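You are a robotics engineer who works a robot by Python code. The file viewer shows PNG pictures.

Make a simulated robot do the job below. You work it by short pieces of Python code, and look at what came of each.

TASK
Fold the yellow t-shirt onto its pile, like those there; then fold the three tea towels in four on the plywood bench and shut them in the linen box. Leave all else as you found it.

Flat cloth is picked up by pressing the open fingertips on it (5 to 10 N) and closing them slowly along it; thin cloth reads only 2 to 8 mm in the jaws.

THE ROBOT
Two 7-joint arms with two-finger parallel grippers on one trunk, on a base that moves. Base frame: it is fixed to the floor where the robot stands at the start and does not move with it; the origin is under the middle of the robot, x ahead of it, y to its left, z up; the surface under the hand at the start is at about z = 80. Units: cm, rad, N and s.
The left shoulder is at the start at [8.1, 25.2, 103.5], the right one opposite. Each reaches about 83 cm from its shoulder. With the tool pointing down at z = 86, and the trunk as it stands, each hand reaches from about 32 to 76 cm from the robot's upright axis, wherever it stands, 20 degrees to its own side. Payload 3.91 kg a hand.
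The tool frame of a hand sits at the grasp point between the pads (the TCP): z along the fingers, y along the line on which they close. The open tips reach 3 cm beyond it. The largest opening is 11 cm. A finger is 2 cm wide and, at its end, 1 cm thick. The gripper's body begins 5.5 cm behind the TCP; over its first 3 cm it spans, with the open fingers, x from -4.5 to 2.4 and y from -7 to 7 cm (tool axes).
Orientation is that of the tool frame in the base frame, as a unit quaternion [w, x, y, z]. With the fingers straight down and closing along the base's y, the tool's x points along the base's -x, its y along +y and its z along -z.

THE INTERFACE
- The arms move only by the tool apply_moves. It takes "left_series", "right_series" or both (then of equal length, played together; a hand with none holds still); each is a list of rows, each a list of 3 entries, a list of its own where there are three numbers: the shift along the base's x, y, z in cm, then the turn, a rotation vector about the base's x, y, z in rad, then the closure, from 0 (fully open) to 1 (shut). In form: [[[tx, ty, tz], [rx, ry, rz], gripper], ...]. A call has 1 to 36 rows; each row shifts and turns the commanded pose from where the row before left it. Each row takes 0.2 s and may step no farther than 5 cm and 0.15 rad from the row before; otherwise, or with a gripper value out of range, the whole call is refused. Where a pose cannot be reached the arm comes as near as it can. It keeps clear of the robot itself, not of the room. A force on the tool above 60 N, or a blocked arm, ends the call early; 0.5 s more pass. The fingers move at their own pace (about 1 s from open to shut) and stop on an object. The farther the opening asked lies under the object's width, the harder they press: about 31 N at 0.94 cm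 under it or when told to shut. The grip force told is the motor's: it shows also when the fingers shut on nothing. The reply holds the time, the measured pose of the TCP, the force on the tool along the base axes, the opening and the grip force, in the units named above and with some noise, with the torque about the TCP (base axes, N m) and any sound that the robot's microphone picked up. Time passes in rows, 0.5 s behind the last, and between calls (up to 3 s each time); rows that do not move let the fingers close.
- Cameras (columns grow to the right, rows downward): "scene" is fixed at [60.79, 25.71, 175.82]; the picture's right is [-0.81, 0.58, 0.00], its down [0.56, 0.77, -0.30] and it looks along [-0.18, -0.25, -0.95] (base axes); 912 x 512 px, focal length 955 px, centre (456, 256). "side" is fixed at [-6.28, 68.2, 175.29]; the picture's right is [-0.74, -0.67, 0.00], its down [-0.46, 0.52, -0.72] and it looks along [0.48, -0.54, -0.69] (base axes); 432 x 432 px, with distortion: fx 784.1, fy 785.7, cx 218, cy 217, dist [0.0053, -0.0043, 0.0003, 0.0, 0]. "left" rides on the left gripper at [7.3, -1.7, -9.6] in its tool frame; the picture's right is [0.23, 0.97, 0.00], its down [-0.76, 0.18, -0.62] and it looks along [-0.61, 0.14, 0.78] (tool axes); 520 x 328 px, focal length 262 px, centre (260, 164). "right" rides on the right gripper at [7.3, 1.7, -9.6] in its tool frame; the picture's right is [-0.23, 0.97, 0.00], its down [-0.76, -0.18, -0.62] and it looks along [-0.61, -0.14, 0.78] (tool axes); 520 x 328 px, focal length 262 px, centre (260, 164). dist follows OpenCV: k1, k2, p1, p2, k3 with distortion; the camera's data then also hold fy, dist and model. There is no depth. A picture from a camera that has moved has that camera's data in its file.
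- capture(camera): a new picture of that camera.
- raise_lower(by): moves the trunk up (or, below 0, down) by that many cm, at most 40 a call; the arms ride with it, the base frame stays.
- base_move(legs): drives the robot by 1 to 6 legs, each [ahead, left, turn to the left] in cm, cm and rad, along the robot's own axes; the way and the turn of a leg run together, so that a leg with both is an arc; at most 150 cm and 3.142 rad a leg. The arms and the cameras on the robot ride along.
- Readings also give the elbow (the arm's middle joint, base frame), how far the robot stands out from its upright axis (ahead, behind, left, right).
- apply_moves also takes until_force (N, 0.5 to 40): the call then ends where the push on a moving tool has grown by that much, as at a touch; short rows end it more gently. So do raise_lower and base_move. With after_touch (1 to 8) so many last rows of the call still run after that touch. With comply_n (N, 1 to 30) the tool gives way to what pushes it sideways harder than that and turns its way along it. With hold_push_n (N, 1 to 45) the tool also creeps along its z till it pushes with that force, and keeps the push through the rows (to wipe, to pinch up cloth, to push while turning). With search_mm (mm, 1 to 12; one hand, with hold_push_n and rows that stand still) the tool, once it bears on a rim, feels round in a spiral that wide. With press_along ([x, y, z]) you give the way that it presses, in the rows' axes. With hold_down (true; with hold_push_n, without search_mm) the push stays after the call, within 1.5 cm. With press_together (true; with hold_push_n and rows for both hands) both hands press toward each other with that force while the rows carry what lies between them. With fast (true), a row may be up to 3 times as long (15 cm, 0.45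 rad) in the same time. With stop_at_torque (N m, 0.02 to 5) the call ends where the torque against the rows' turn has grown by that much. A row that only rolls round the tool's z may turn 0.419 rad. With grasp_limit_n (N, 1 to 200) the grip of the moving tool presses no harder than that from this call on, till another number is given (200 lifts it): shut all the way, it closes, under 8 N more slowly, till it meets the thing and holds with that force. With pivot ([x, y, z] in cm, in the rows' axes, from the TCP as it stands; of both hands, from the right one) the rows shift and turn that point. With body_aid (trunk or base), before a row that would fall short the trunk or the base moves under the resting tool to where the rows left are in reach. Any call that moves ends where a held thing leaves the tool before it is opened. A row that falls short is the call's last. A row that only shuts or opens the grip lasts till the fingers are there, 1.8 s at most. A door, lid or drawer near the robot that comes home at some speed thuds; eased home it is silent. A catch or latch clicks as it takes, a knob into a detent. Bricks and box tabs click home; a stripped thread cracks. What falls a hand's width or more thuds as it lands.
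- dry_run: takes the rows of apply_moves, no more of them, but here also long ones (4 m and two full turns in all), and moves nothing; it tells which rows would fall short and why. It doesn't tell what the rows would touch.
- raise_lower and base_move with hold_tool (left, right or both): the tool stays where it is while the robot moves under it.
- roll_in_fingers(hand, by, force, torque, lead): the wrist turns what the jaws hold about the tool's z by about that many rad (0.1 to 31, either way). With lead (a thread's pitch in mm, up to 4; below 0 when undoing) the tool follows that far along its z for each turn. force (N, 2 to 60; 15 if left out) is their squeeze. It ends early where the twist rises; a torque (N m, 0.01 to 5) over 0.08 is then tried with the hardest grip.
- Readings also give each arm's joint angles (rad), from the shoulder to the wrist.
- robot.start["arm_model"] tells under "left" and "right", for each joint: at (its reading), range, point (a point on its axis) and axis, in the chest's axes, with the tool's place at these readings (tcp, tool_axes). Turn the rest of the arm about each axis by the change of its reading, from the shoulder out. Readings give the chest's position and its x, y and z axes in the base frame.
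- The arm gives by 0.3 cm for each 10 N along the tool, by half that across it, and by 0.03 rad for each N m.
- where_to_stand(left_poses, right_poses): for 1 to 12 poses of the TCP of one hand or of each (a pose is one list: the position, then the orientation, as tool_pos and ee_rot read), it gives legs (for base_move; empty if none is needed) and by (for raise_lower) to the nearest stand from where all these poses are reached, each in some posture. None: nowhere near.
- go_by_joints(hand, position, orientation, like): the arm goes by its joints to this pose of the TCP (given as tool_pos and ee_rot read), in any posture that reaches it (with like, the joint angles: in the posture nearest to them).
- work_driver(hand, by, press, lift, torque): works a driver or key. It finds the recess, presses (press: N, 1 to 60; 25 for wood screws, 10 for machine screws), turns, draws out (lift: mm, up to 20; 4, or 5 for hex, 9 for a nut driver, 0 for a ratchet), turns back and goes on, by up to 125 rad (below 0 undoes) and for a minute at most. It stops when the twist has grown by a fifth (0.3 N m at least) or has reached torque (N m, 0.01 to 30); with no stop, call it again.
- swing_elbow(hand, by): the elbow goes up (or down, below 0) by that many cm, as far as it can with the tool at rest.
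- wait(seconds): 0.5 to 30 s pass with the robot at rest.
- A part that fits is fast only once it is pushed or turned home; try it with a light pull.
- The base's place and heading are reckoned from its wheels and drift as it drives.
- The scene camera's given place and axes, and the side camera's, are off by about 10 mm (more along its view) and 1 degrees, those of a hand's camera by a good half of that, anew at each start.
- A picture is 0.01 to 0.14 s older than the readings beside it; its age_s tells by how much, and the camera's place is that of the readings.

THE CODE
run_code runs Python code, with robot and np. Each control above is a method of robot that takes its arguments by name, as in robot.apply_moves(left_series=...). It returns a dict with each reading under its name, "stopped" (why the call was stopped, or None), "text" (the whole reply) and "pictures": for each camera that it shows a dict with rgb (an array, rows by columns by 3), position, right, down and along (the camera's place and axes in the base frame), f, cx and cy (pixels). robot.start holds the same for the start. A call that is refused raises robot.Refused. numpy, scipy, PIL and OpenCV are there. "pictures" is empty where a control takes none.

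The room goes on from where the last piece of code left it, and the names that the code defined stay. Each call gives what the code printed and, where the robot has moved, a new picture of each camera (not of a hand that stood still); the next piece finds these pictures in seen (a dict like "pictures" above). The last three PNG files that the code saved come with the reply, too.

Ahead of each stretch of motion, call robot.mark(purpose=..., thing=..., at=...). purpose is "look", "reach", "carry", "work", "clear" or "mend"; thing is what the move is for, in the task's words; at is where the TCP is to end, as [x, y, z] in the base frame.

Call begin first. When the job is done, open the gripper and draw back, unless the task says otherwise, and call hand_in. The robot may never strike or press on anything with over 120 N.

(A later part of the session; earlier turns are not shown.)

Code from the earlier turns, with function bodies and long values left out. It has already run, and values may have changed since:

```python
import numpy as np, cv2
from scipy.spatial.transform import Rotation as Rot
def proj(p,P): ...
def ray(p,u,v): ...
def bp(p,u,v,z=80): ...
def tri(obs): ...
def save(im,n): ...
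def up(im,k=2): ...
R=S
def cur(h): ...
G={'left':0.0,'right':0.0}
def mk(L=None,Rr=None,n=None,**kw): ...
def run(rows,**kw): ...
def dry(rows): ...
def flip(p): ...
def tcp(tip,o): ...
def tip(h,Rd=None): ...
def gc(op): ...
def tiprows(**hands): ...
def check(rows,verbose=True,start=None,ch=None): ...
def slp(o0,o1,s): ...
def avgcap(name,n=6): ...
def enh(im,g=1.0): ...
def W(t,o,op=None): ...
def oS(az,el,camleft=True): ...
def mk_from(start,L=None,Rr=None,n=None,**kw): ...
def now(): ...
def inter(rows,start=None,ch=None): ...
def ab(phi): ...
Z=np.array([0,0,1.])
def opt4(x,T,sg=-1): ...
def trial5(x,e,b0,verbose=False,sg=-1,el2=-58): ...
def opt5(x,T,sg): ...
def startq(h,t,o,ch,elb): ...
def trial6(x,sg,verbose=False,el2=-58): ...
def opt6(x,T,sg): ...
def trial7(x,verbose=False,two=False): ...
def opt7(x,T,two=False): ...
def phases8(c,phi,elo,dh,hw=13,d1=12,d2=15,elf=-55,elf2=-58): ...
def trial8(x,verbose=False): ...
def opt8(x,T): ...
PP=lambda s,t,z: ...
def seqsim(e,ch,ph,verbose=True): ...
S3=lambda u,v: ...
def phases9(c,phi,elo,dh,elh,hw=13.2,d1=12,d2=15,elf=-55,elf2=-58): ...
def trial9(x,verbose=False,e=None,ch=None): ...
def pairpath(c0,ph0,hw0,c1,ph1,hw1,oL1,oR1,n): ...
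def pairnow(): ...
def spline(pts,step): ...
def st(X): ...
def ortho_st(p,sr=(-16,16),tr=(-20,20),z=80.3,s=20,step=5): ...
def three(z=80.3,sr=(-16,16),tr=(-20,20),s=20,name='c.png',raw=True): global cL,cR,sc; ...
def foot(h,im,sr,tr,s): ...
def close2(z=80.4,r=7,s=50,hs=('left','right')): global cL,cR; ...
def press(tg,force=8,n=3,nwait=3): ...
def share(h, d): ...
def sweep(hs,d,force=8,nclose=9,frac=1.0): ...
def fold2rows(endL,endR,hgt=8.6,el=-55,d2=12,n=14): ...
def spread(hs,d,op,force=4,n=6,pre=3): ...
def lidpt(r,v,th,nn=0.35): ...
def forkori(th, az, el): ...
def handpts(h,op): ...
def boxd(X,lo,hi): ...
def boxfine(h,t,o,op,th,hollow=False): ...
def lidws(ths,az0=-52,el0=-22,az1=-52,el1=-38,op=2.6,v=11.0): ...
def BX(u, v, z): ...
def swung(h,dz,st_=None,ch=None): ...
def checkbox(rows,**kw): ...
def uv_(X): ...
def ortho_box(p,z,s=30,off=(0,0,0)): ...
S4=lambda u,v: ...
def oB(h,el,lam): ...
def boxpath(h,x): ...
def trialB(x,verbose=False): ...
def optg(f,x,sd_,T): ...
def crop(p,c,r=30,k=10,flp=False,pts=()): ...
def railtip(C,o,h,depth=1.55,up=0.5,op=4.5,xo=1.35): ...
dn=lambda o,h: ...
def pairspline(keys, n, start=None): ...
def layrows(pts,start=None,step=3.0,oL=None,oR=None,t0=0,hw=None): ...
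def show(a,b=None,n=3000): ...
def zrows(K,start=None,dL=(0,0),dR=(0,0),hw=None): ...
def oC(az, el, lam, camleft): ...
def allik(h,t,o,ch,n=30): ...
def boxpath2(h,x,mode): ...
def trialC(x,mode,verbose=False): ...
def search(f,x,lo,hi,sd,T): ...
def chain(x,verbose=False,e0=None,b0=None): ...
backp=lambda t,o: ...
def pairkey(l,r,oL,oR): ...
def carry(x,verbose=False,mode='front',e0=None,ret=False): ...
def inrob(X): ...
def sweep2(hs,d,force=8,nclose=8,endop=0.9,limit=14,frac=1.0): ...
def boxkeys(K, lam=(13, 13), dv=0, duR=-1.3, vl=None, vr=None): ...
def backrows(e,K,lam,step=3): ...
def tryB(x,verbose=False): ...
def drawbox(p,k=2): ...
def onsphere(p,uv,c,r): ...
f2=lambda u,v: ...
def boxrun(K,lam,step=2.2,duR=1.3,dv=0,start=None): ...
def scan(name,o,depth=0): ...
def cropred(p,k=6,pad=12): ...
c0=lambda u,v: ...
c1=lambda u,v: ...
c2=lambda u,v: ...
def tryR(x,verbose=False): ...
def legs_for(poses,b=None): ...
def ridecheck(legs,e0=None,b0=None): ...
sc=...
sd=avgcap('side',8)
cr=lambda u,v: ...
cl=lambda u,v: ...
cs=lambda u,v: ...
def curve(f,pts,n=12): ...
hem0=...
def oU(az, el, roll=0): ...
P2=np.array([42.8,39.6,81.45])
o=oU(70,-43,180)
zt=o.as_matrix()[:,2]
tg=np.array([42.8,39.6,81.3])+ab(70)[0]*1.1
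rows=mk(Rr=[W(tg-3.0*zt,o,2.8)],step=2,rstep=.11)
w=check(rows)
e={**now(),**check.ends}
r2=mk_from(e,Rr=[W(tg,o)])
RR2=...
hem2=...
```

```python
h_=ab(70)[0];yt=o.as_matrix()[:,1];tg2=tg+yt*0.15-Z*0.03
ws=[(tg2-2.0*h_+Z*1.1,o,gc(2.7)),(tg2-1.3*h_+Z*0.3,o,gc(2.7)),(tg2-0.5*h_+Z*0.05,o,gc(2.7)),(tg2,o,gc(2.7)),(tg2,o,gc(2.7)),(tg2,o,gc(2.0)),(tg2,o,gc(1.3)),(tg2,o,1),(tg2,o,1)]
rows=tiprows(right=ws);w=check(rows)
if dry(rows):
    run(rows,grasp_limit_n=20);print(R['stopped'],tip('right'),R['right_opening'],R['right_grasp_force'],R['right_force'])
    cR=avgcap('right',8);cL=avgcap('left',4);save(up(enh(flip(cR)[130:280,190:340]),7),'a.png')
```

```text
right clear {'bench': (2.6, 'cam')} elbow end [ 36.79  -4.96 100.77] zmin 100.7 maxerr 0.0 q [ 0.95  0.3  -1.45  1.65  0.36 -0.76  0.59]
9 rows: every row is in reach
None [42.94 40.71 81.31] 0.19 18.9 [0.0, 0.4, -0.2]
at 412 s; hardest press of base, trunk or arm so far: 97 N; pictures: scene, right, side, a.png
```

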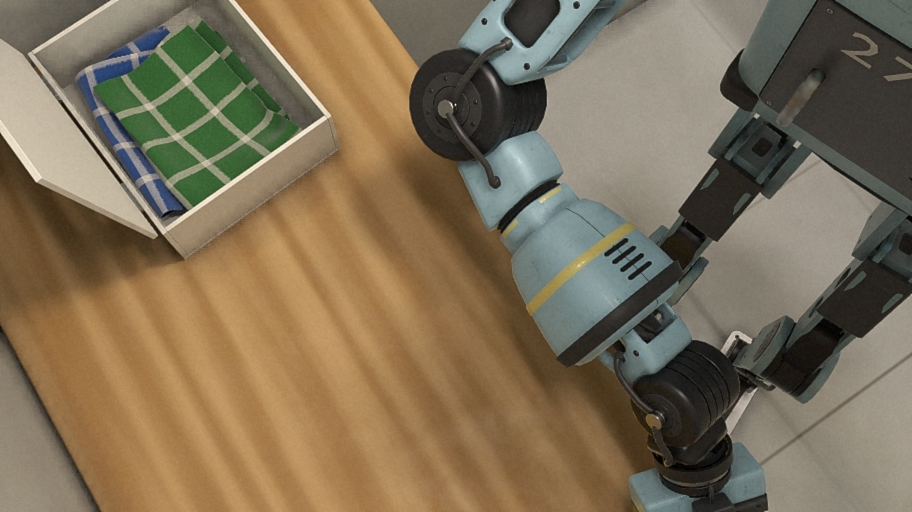

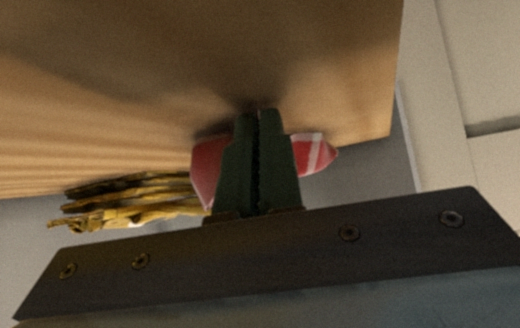

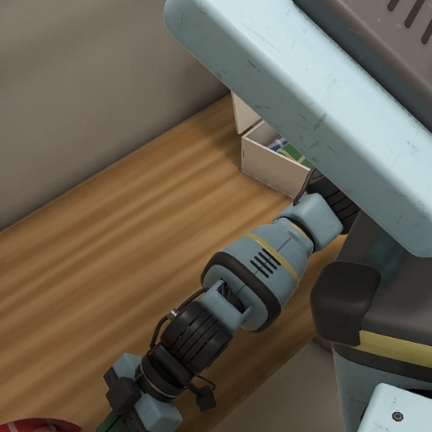

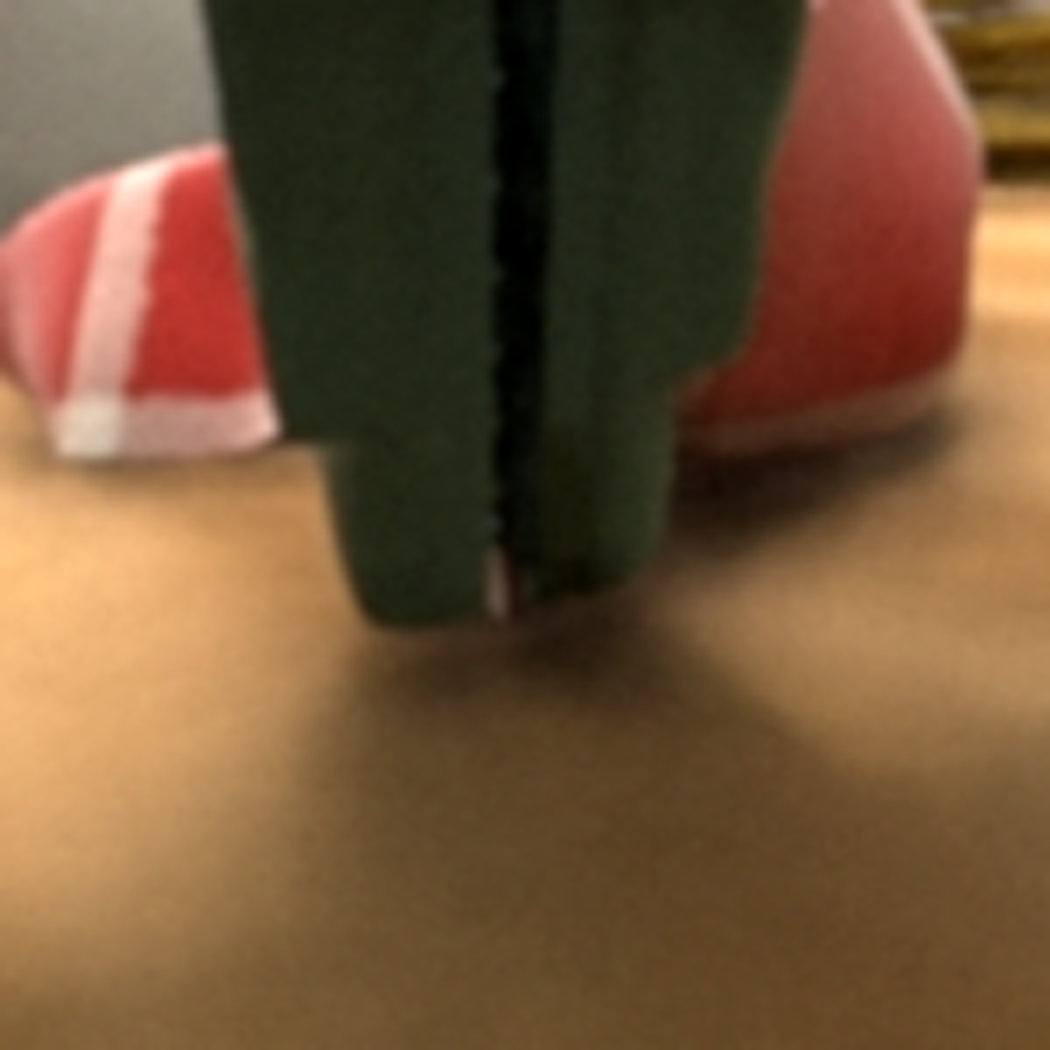

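```python
for HP,az,back in(((58,17,127),-40,13),((60,17,127),-25,13),((58,14,127),-55,12)):
    HP=np.array(HP,float);oRh1=oS(40,-55,False);oW=oU(az,-8,180);tW=HP*[1,1,0]+[0,0,97]-ab(az)[0]*back
    rows=mk(L=[W([56,52,95],slp(cur('left')[1],oW,.2)),W([54,40,98],slp(cur('left')[1],oW,.6)),W(tW,oW,4.5)],Rr=[W([44.5,39,92],slp(cur('right')[1],oRh1,.2)),W([51,29,113],slp(cur('right')[1],oRh1,.65)),W(HP,oRh1)],step=3,rstep=.11)
    print(HP,az,len(rows['left_series']));check(rows);inter(rows);e=dict(check.ends)
    r2=mk_from(e,L=[W(tW+ab(az)[0]*(back+1),oW)]);check(r2,start=e)
    print(proj(sd,HP*[1,1,0]+[0,0,98])[0],proj(sc,HP*[1,1,0]+[0,0,98])[0])
```

```text
[ 58.  17. 127.] -40 21
left clear {'Lwall': (-4.5, 'elb')} elbow end [ 9.1  60.54 97.22] zmin 97.2 maxerr 0.0 q [ 0.62  0.49 -1.03  1.96  0.25 -0.33  0.37]
right clear {'bench': (4.8, 'cam')} elbow end [ 42.89 -18.28 131.42] zmin 101.9 maxerr 0.0 q [ 2.    0.78 -1.22  1.87  1.49 -1.54 -0.88]
arm-arm: fore-fore 33.5 fore-hand 25.9 hand-hand 21.5
left clear {} elbow end [19.23 51.05 98.66] zmin 97.1 maxerr 0.0 q [ 0.84  0.12 -1.1   1.49  0.28 -0.28  0.35]
[131.12 216.14] [424.67 455.64]
[ 60.  17. 127.] -25 22
left clear {'Lwall': (-4.7, 'elb')} elbow end [ 9.09 55.07 94.56] zmin 94.6 maxerr 0.0 q [ 0.55  0.32 -1.1   1.99 -0.43 -0.63  0.87]
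right clear {'bench': (4.7, 'cam')} elbow end [ 43.14 -17.8  131.29] zmin 101.8 maxerr 0.0 q [ 2.    0.77 -1.23  1.8   1.48 -1.52 -0.94]
arm-arm: fore-fore 32.3 fore-hand 24.7 hand-hand 21.2
left clear {} elbow end [18.92 47.03 97.63] zmin 94.8 maxerr 0.0 q [ 0.79  0.01 -1.08  1.46 -0.38 -0.48  0.9 ]
[121.57 209.78] [404.29 470.5 ]
[ 58.  14. 127.] -55 22
left clear {'Lwall': (-3.5, 'elb')} elbow end [ 17.55  63.72 104.75] zmin 104.7 maxerr 0.0 q [ 1.04  0.52 -1.38  1.72  1.94 -0.09 -1.02]
right clear {'bench': (4.8, 'cam')} elbow end [ 41.77 -20.72 130.83] zmin 101.8 maxerr 0.0 q [ 1.99  0.86 -1.2   1.91  1.52 -1.54 -0.92]
arm-arm: fore-fore 34.7 fore-hand 27.4 hand-hand 22.4
left clear {'Lwall': (3.6, 'elb')} elbow end [ 24.49  52.64 104.38] zmin 104.4 maxerr 0.0 q [ 1.1   0.13 -1.37  1.31  1.93 -0.11 -1.03]
[146.19 205.36] [403.38 425.28]
at 412 s; hardest press of base, trunk or arm so far: 97 N; pictures: none, as the robot has not moved
```

```python
HP=np.array([58,16,127.]);oRh1=oS(40,-55,False)
for az,back in((-80,14),(-70,14)):
    oW=oU(az,-10,180);tW=HP*[1,1,0]+[0,0,96]-ab(az)[0]*back
    rows=mk(L=[W([56,51,93],slp(cur('left')[1],oW,.2)),W([57,41,95.5],slp(cur('left')[1],oW,.58)),W(tW,oW,4.5)],Rr=[W([44.5,39,92],slp(cur('right')[1],oRh1,.2)),W([51,28.5,113],slp(cur('right')[1],oRh1,.65)),W(HP,oRh1)],step=3,rstep=.11)
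    print(HP,az,len(rows['left_series']));w=check(rows);inter(rows);e=dict(check.ends);dry(rows)
    r2=mk_from(e,L=[W(tW+ab(az)[0]*(back+1)+Z*2,oW)]);check(r2,start=e)
```

```text
[ 58.  16. 127.] -80 22
left clear {'Lwall': (1.7, 'elb')} elbow end [ 22.92  59.49 106.76] zmin 106.8 maxerr 0.0 q [ 1.16  0.34 -1.21  1.04  2.48 -1.01 -1.67]
right clear {'bench': (4.7, 'cam')} elbow end [ 42.53 -19.11 131.24] zmin 101.8 maxerr 0.0 q [ 2.    0.81 -1.22  1.88  1.5  -1.54 -0.89]
arm-arm: fore-fore 34.2 fore-hand 28.2 hand-hand 22.8
22 rows: every row is in reach
left clear {} elbow end [ 27.44  50.17 107.65] zmin 106.8 maxerr 0.0 q [ 1.21  0.03 -1.27  0.91  2.43 -0.83 -1.6 ]
[ 58.  16. 127.] -70 22
left clear {'Lwall': (0.5, 'elb')} elbow end [ 18.58  63.06 105.07] zmin 105.1 maxerr 0.0 q [ 1.05  0.49 -1.2   1.39  2.39 -0.67 -1.54]
right clear {'bench': (4.7, 'cam')} elbow end [ 42.53 -19.11 131.24] zmin 101.8 maxerr 0.0 q [ 2.    0.81 -1.22  1.88  1.5  -1.54 -0.89]
arm-arm: fore-fore 34.0 fore-hand 27.7 hand-hand 22.5
22 rows: every row is in reach
left clear {'Lwall': (4.2, 'elb')} elbow end [ 25.82  52.79 106.25] zmin 105.1 maxerr 0.0 q [ 1.17  0.12 -1.29  1.15  2.33 -0.54 -1.45]
at 412 s; hardest press of base, trunk or arm so far: 97 N; pictures: scene, side
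```

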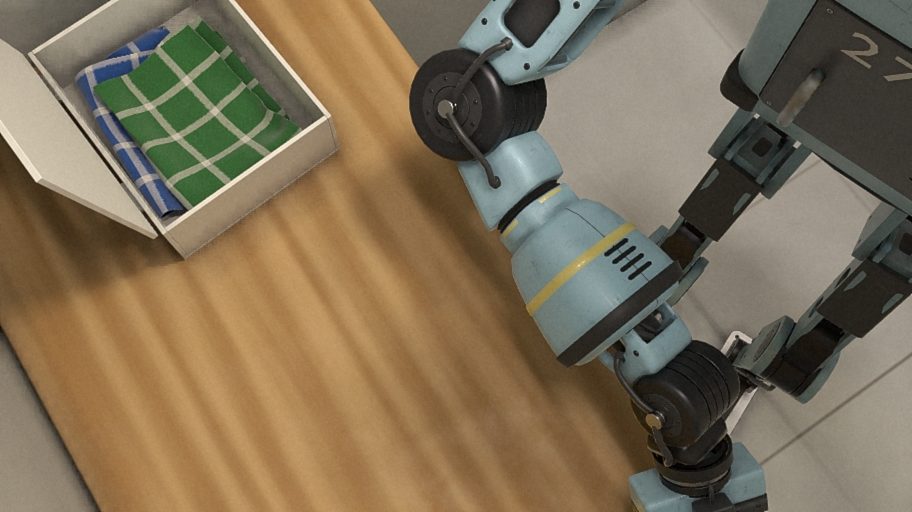

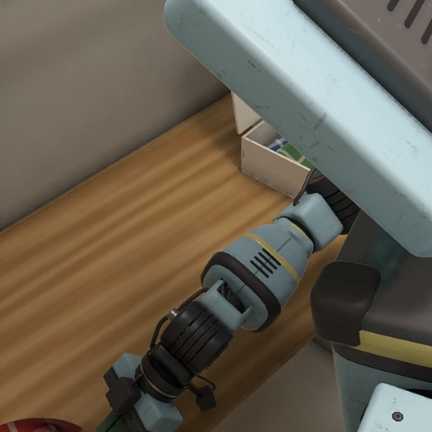

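```python
oW=oU(-80,-10,180);tW=HP*[1,1,0]+[0,0,96]-ab(-80)[0]*14
rR=mk(Rr=[W([44.5,39,92],slp(cur('right')[1],oRh1,.2)),W([51,28.5,113],slp(cur('right')[1],oRh1,.65)),W(HP,oRh1)],step=3,rstep=.11)['right_series']
rL=mk(L=[W([57,48.5,92],slp(cur('left')[1],oW,.14)),W([57.5,38,95],slp(cur('left')[1],oW,.52)),W(tW,oW,4.5)],step=3,rstep=.125)['left_series']
idle=lambda g,n:[[[0,0,0],[0,0,0],g]]*n
nL=12;N=max(len(rR),nL+len(rL))
rows={'left_series':idle(G['left'],nL)+rL+idle(rL[-1][2],N-nL-len(rL)),'right_series':rR+idle(1.0,N-len(rR))}
w=check(rows);inter(rows)
if w>2 and dry(rows):
    robot.mark(purpose='carry',thing='red tea towel',at=list(map(float,tcp(HP,oRh1))))
    run(rows);print(R['stopped'],tip('left'),tip('right'),R['right_opening'],R['left_elbow'],R['left_joint angles'])
```

```text
left clear {'Lwall': (3.0, 'elb')} elbow end [ 22.79  59.3  106.42] zmin 106.4 maxerr 0.0 q [ 1.14  0.33 -1.17  1.04  2.45 -1.02 -1.65]
right clear {'bench': (4.7, 'cam')} elbow end [ 42.53 -19.11 131.24] zmin 101.8 maxerr 0.0 q [ 2.    0.81 -1.22  1.88  1.5  -1.54 -0.89]
arm-arm: fore-fore 31.8 fore-hand 24.6 hand-hand 24.2
27 rows: every row is in reach
None [55.57 29.86 96.05] [ 58.05  16.02 126.98] 0.19 [22.61, 59.32, 106.19] [1.129, 0.335, -1.154, 1.052, 2.428, -1.023, -1.649]
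at 418 s; hardest press of base, trunk or arm so far: 97 N; pictures: scene, right, left, side
```

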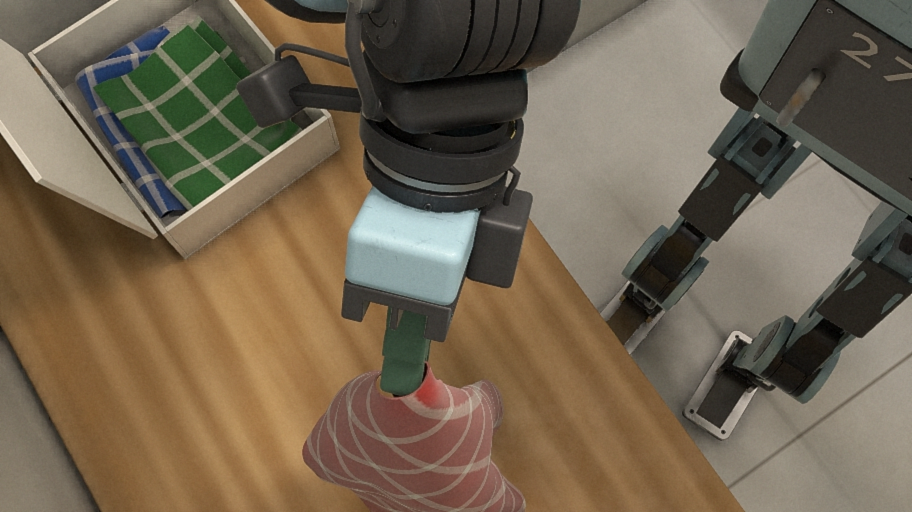

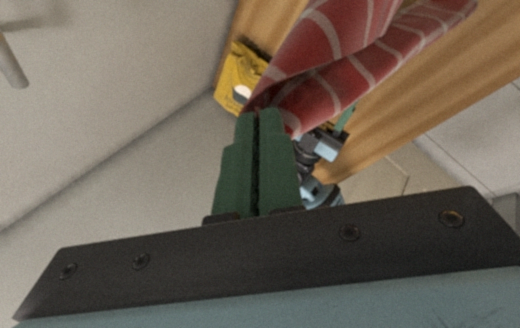

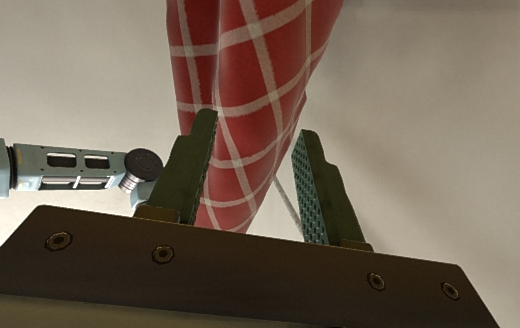

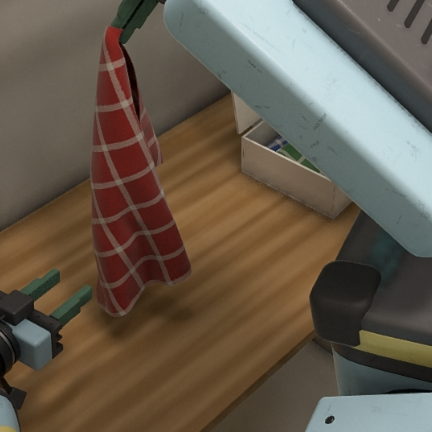

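```python
cR=avgcap('right',6);cL=avgcap('left',5);sd=avgcap('side',8);sc=avgcap('scene',5)
HR,HL,HS,HC=cR,cL,sd,sc
save(np.hstack([up(enh(sd['rgb'][10:330,70:220]),4),cv2.resize(enh(sc['rgb'][320:512,290:540]),(1667,1280),interpolation=cv2.INTER_CUBIC)[:, :1300]]),'a.png')
save(up(enh(flip(cR)[170:328,20:290]),6),'b.png');save(up(enh(flip(cL)),3),'c.png')
```

```text
at 422 s; hardest press of base, trunk or arm so far: 97 N; pictures: a.png, b.png, c.png
```

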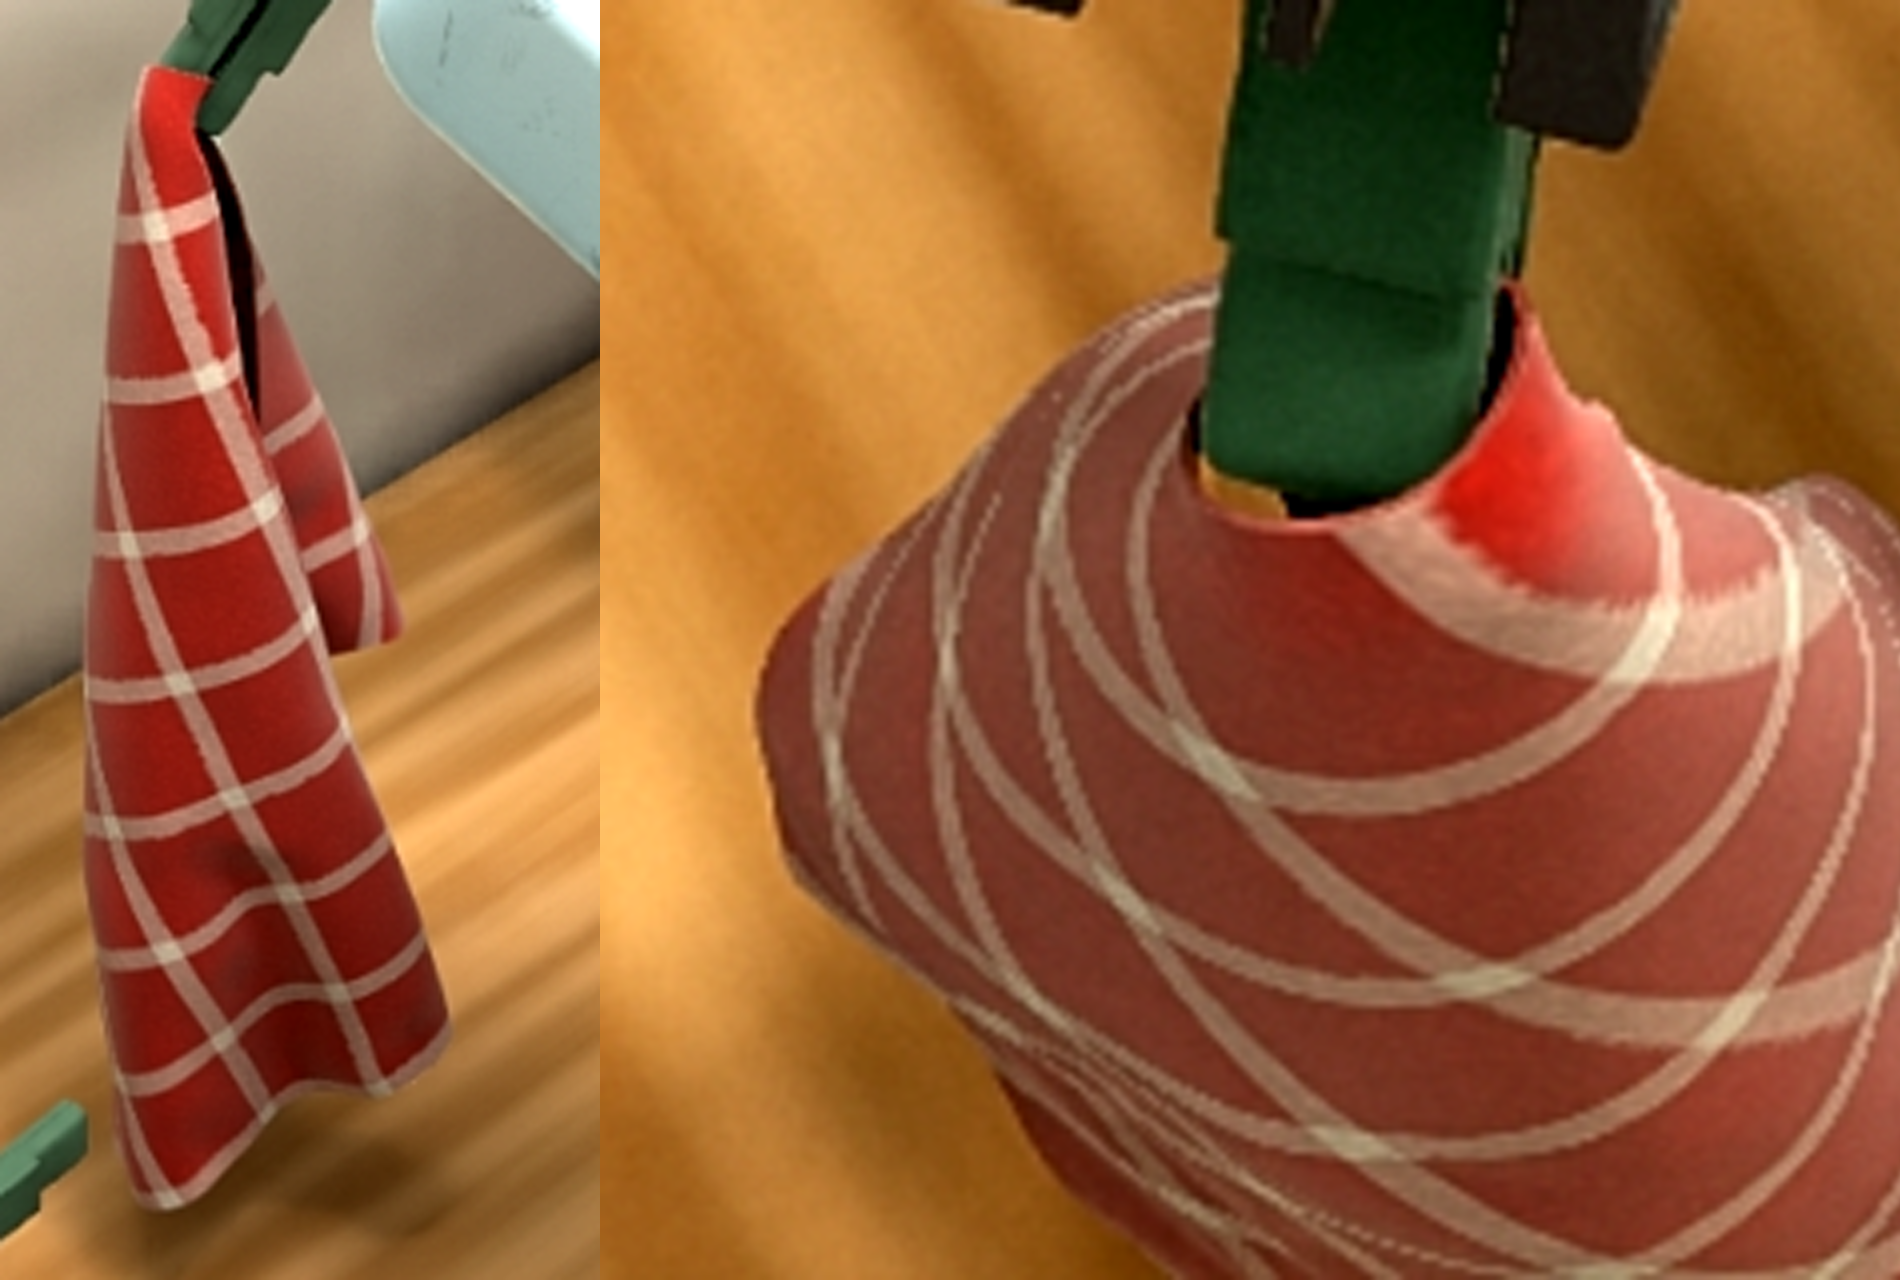

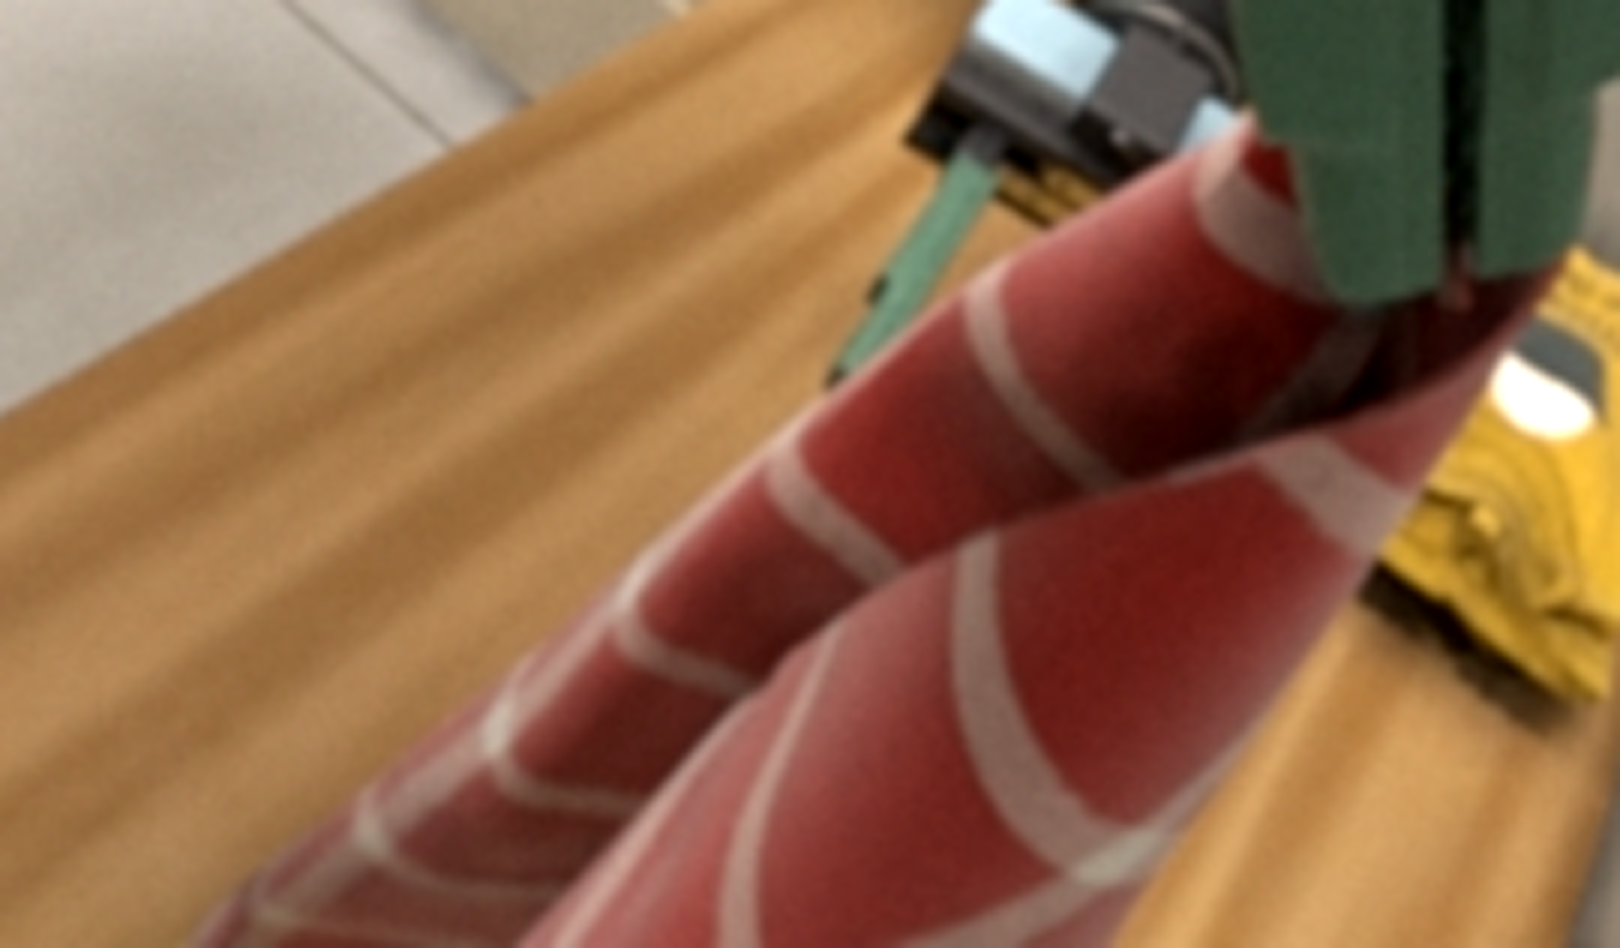

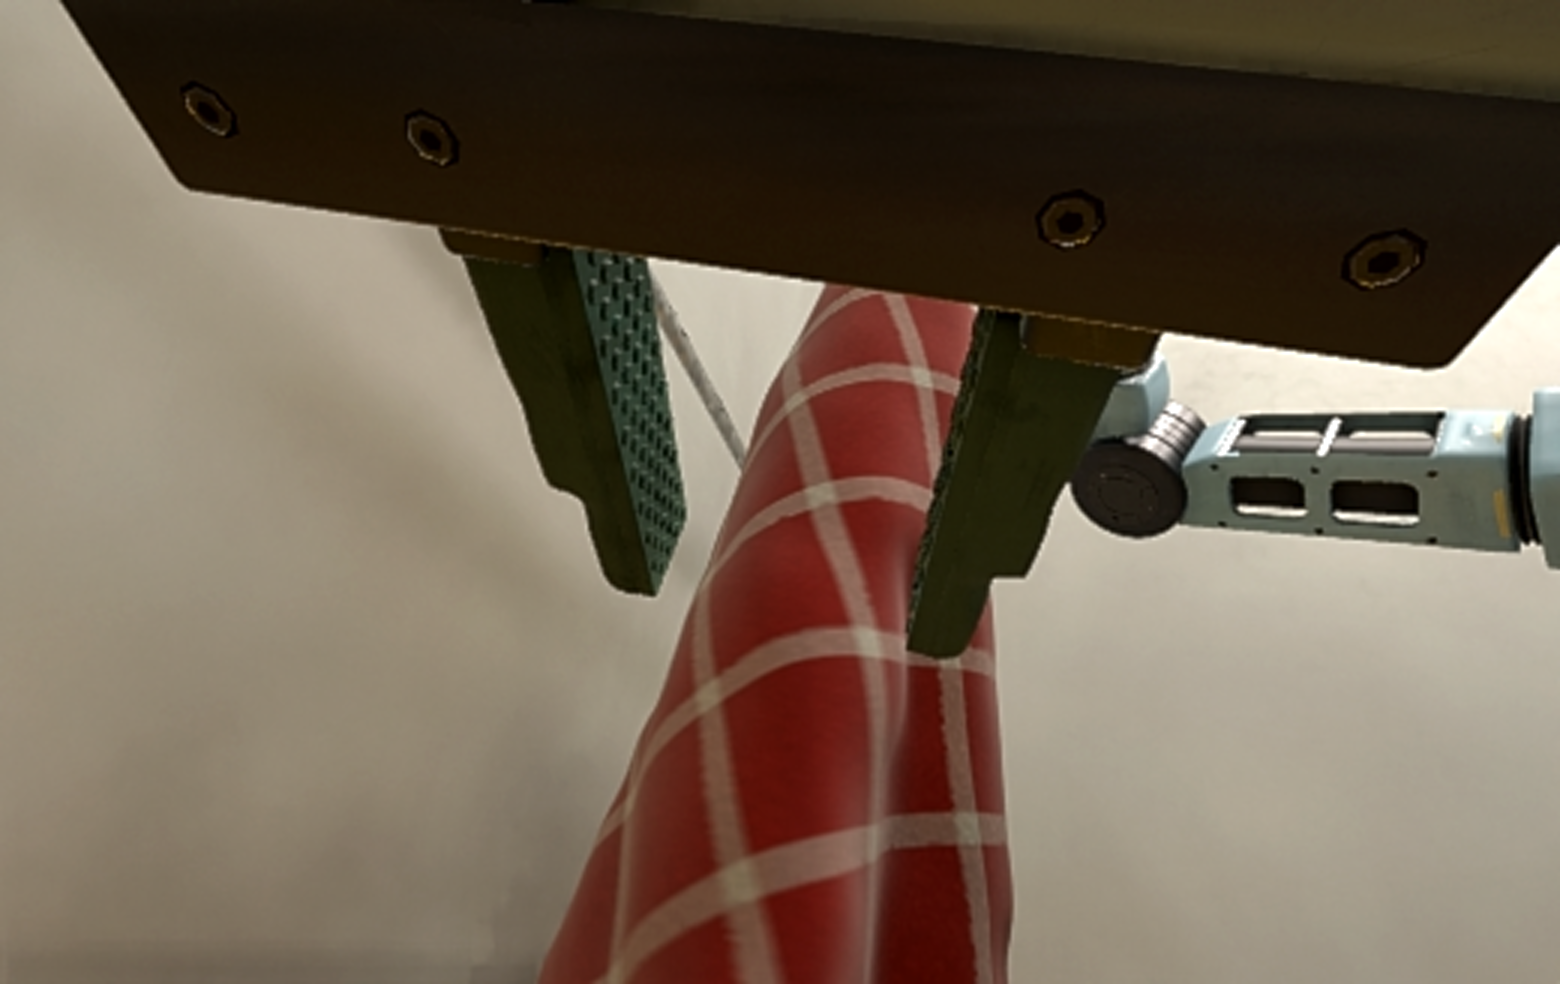

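```python
sS=lambda u,v:(HS,70+(u-1.5)/4,10+(v-1.5)/4);sC=lambda u,v:(HC,290+(u-600-2.8)/6.667,320+(v-2.8)/6.667);sR=lambda u,v:(HR,519-(20+(u-2.5)/6),327-(170+(v-2.5)/6))
AP=tip('right');print('apex',AP,'rcam',HR['position'])
print('tip px side',proj(HS,AP)[0],'scene',proj(HC,AP)[0])
def atr(ob,r,far=True):
    p,u,v=ob;d=ray(p,u,v);o_=np.array(p['position']);b=d@(AP-o_);disc=b*b-((AP-o_)@(AP-o_)-r*r)
    return o_+d*(b+np.sqrt(max(0,disc)))
for nm,ob,r in(('A10',sR(1280,445),6),('A15',sR(985,530),10.7),('A20',sR(835,635),15.5),('A25',sR(715,735),20.4),('A?',sR(520,945),25),
  ('flap corner side',sS(400,635),28),('flap stripe',sS(370,640),27.5),('flap hidden',sS(330,650),27),('Wlobe R',sS(450,1035),39),('bottom',sS(165,1208),43),
  ('scene E',sC(760,700),33),('scene SE',sC(1000,420),29),('scene S',sC(1200,290),28),('scene NE',sC(800,880),35)):
    print(nm,np.round(atr(ob,r)-AP,1))
print(np.round(bp(HC,500,400,88)-AP,1),np.round(bp(HC,485,383,88)-AP,1),np.round(bp(HC,525,505,84)-AP,1))
save(up(enh(HS['rgb'][20:200,95:190]),8),'a.png');save(up(enh(HR['rgb'][0:150,220:500]),5),'b.png')
```

```text
apex [ 58.05  16.02 126.98] rcam [ 55.98   5.04 136.47]
tip px side [115.2  34.3] scene [392.14 378.49]
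A10 [ 1.2  1.5 -5.7]
A15 [ -0.6   1.3 -10.6]
A20 [ -1.2   1.3 -15.4]
A25 [ -1.5   1.2 -20.3]
A? [ -1.7  -1.3 -24.9]
flap corner side [  1.2  -8.3 -26.7]
flap stripe [  1.7  -7.2 -26.5]
flap hidden [  2.2  -5.7 -26.3]
Wlobe R [ -6.2  -2.5 -38.4]
bottom [ -1.8   8.4 -42.1]
scene E [  6.   -6.9 -31.7]
scene SE [  1.6  -7.3 -28. ]
scene S [ -1.3  -7.  -27.1]
scene NE [  6.9  -5.1 -33.9]
[ -8.9  -0.2 -39. ] [ -8.8  -2.3 -39. ] [ -5.5   8.6 -43. ]
at 422 s; hardest press of base, trunk or arm so far: 97 N; pictures: a.png, b.png
```

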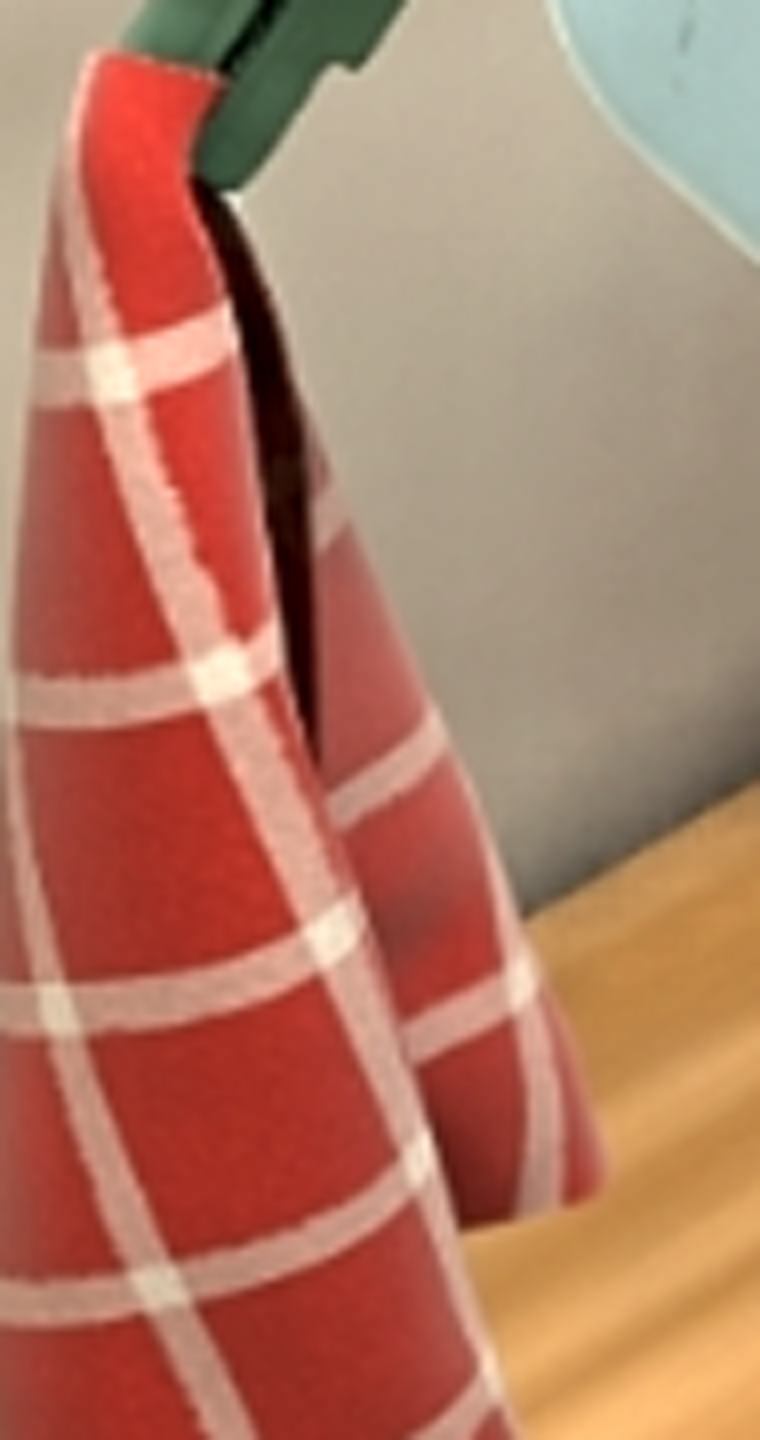

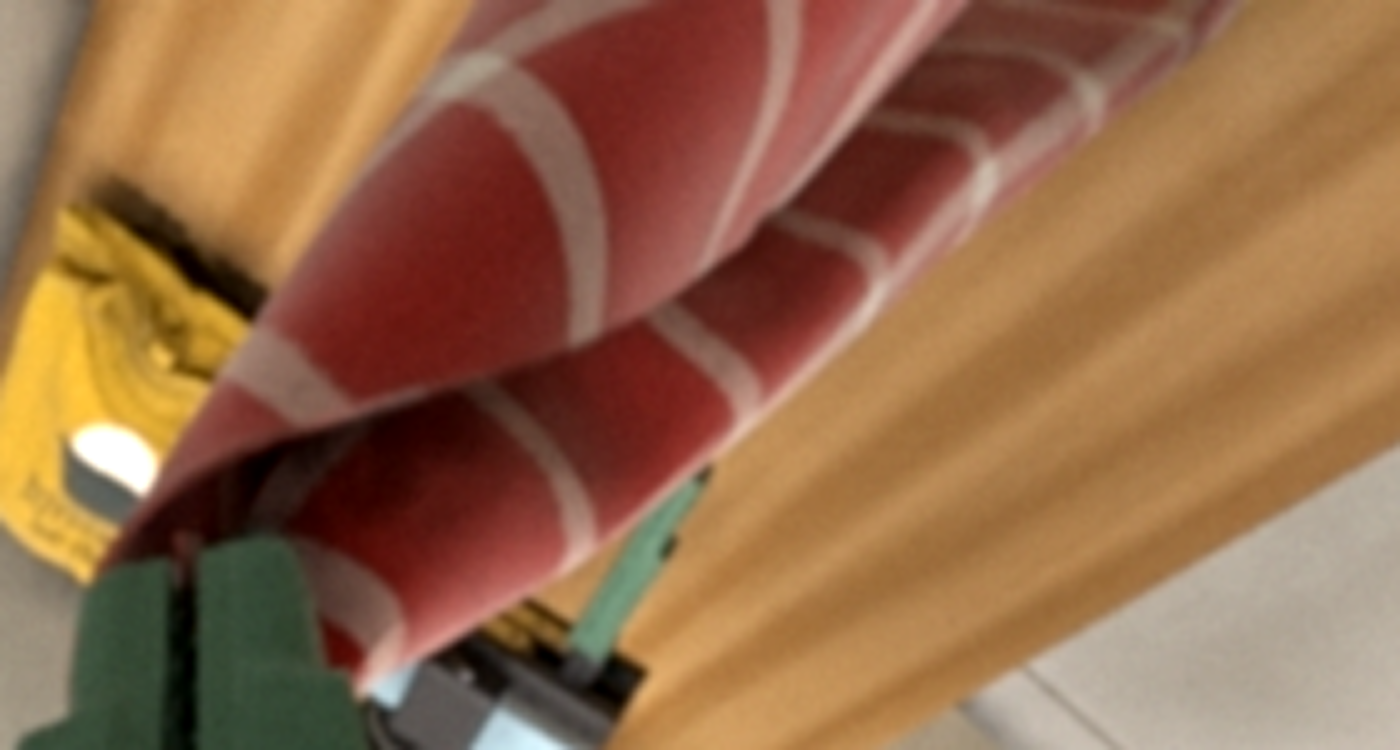

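```python
import inspect
PIC={n:avgcap(n,4) for n in ['scene','side','left','right']}
a=up(PIC['left']['rgb'],2) if True else None
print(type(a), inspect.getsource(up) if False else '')
from PIL import Image
def tile(ims,name):
    H=max(i.shape[0] for i in ims); o=np.zeros((H,sum(i.shape[1] for i in ims),3),np.uint8); x=0
    for i in ims: o[:i.shape[0],x:x+i.shape[1]]=i; x+=i.shape[1]
    Image.fromarray(o).save(name)
rs=lambda im,k: cv2.resize(np.clip(im,0,255).astype(np.uint8),None,fx=k,fy=k,interpolation=cv2.INTER_CUBIC)
tile([rs(PIC['scene']['rgb'],1.6)],'a.png')
tile([rs(PIC['side']['rgb'],2.2)],'b.png')
tile([rs(PIC['left']['rgb'],1.8),rs(PIC['right']['rgb'],1.8)],'c.png')
```

```text
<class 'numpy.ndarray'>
at 422 s; hardest press of base, trunk or arm so far: 97 N; pictures: a.png, b.png, c.png
```

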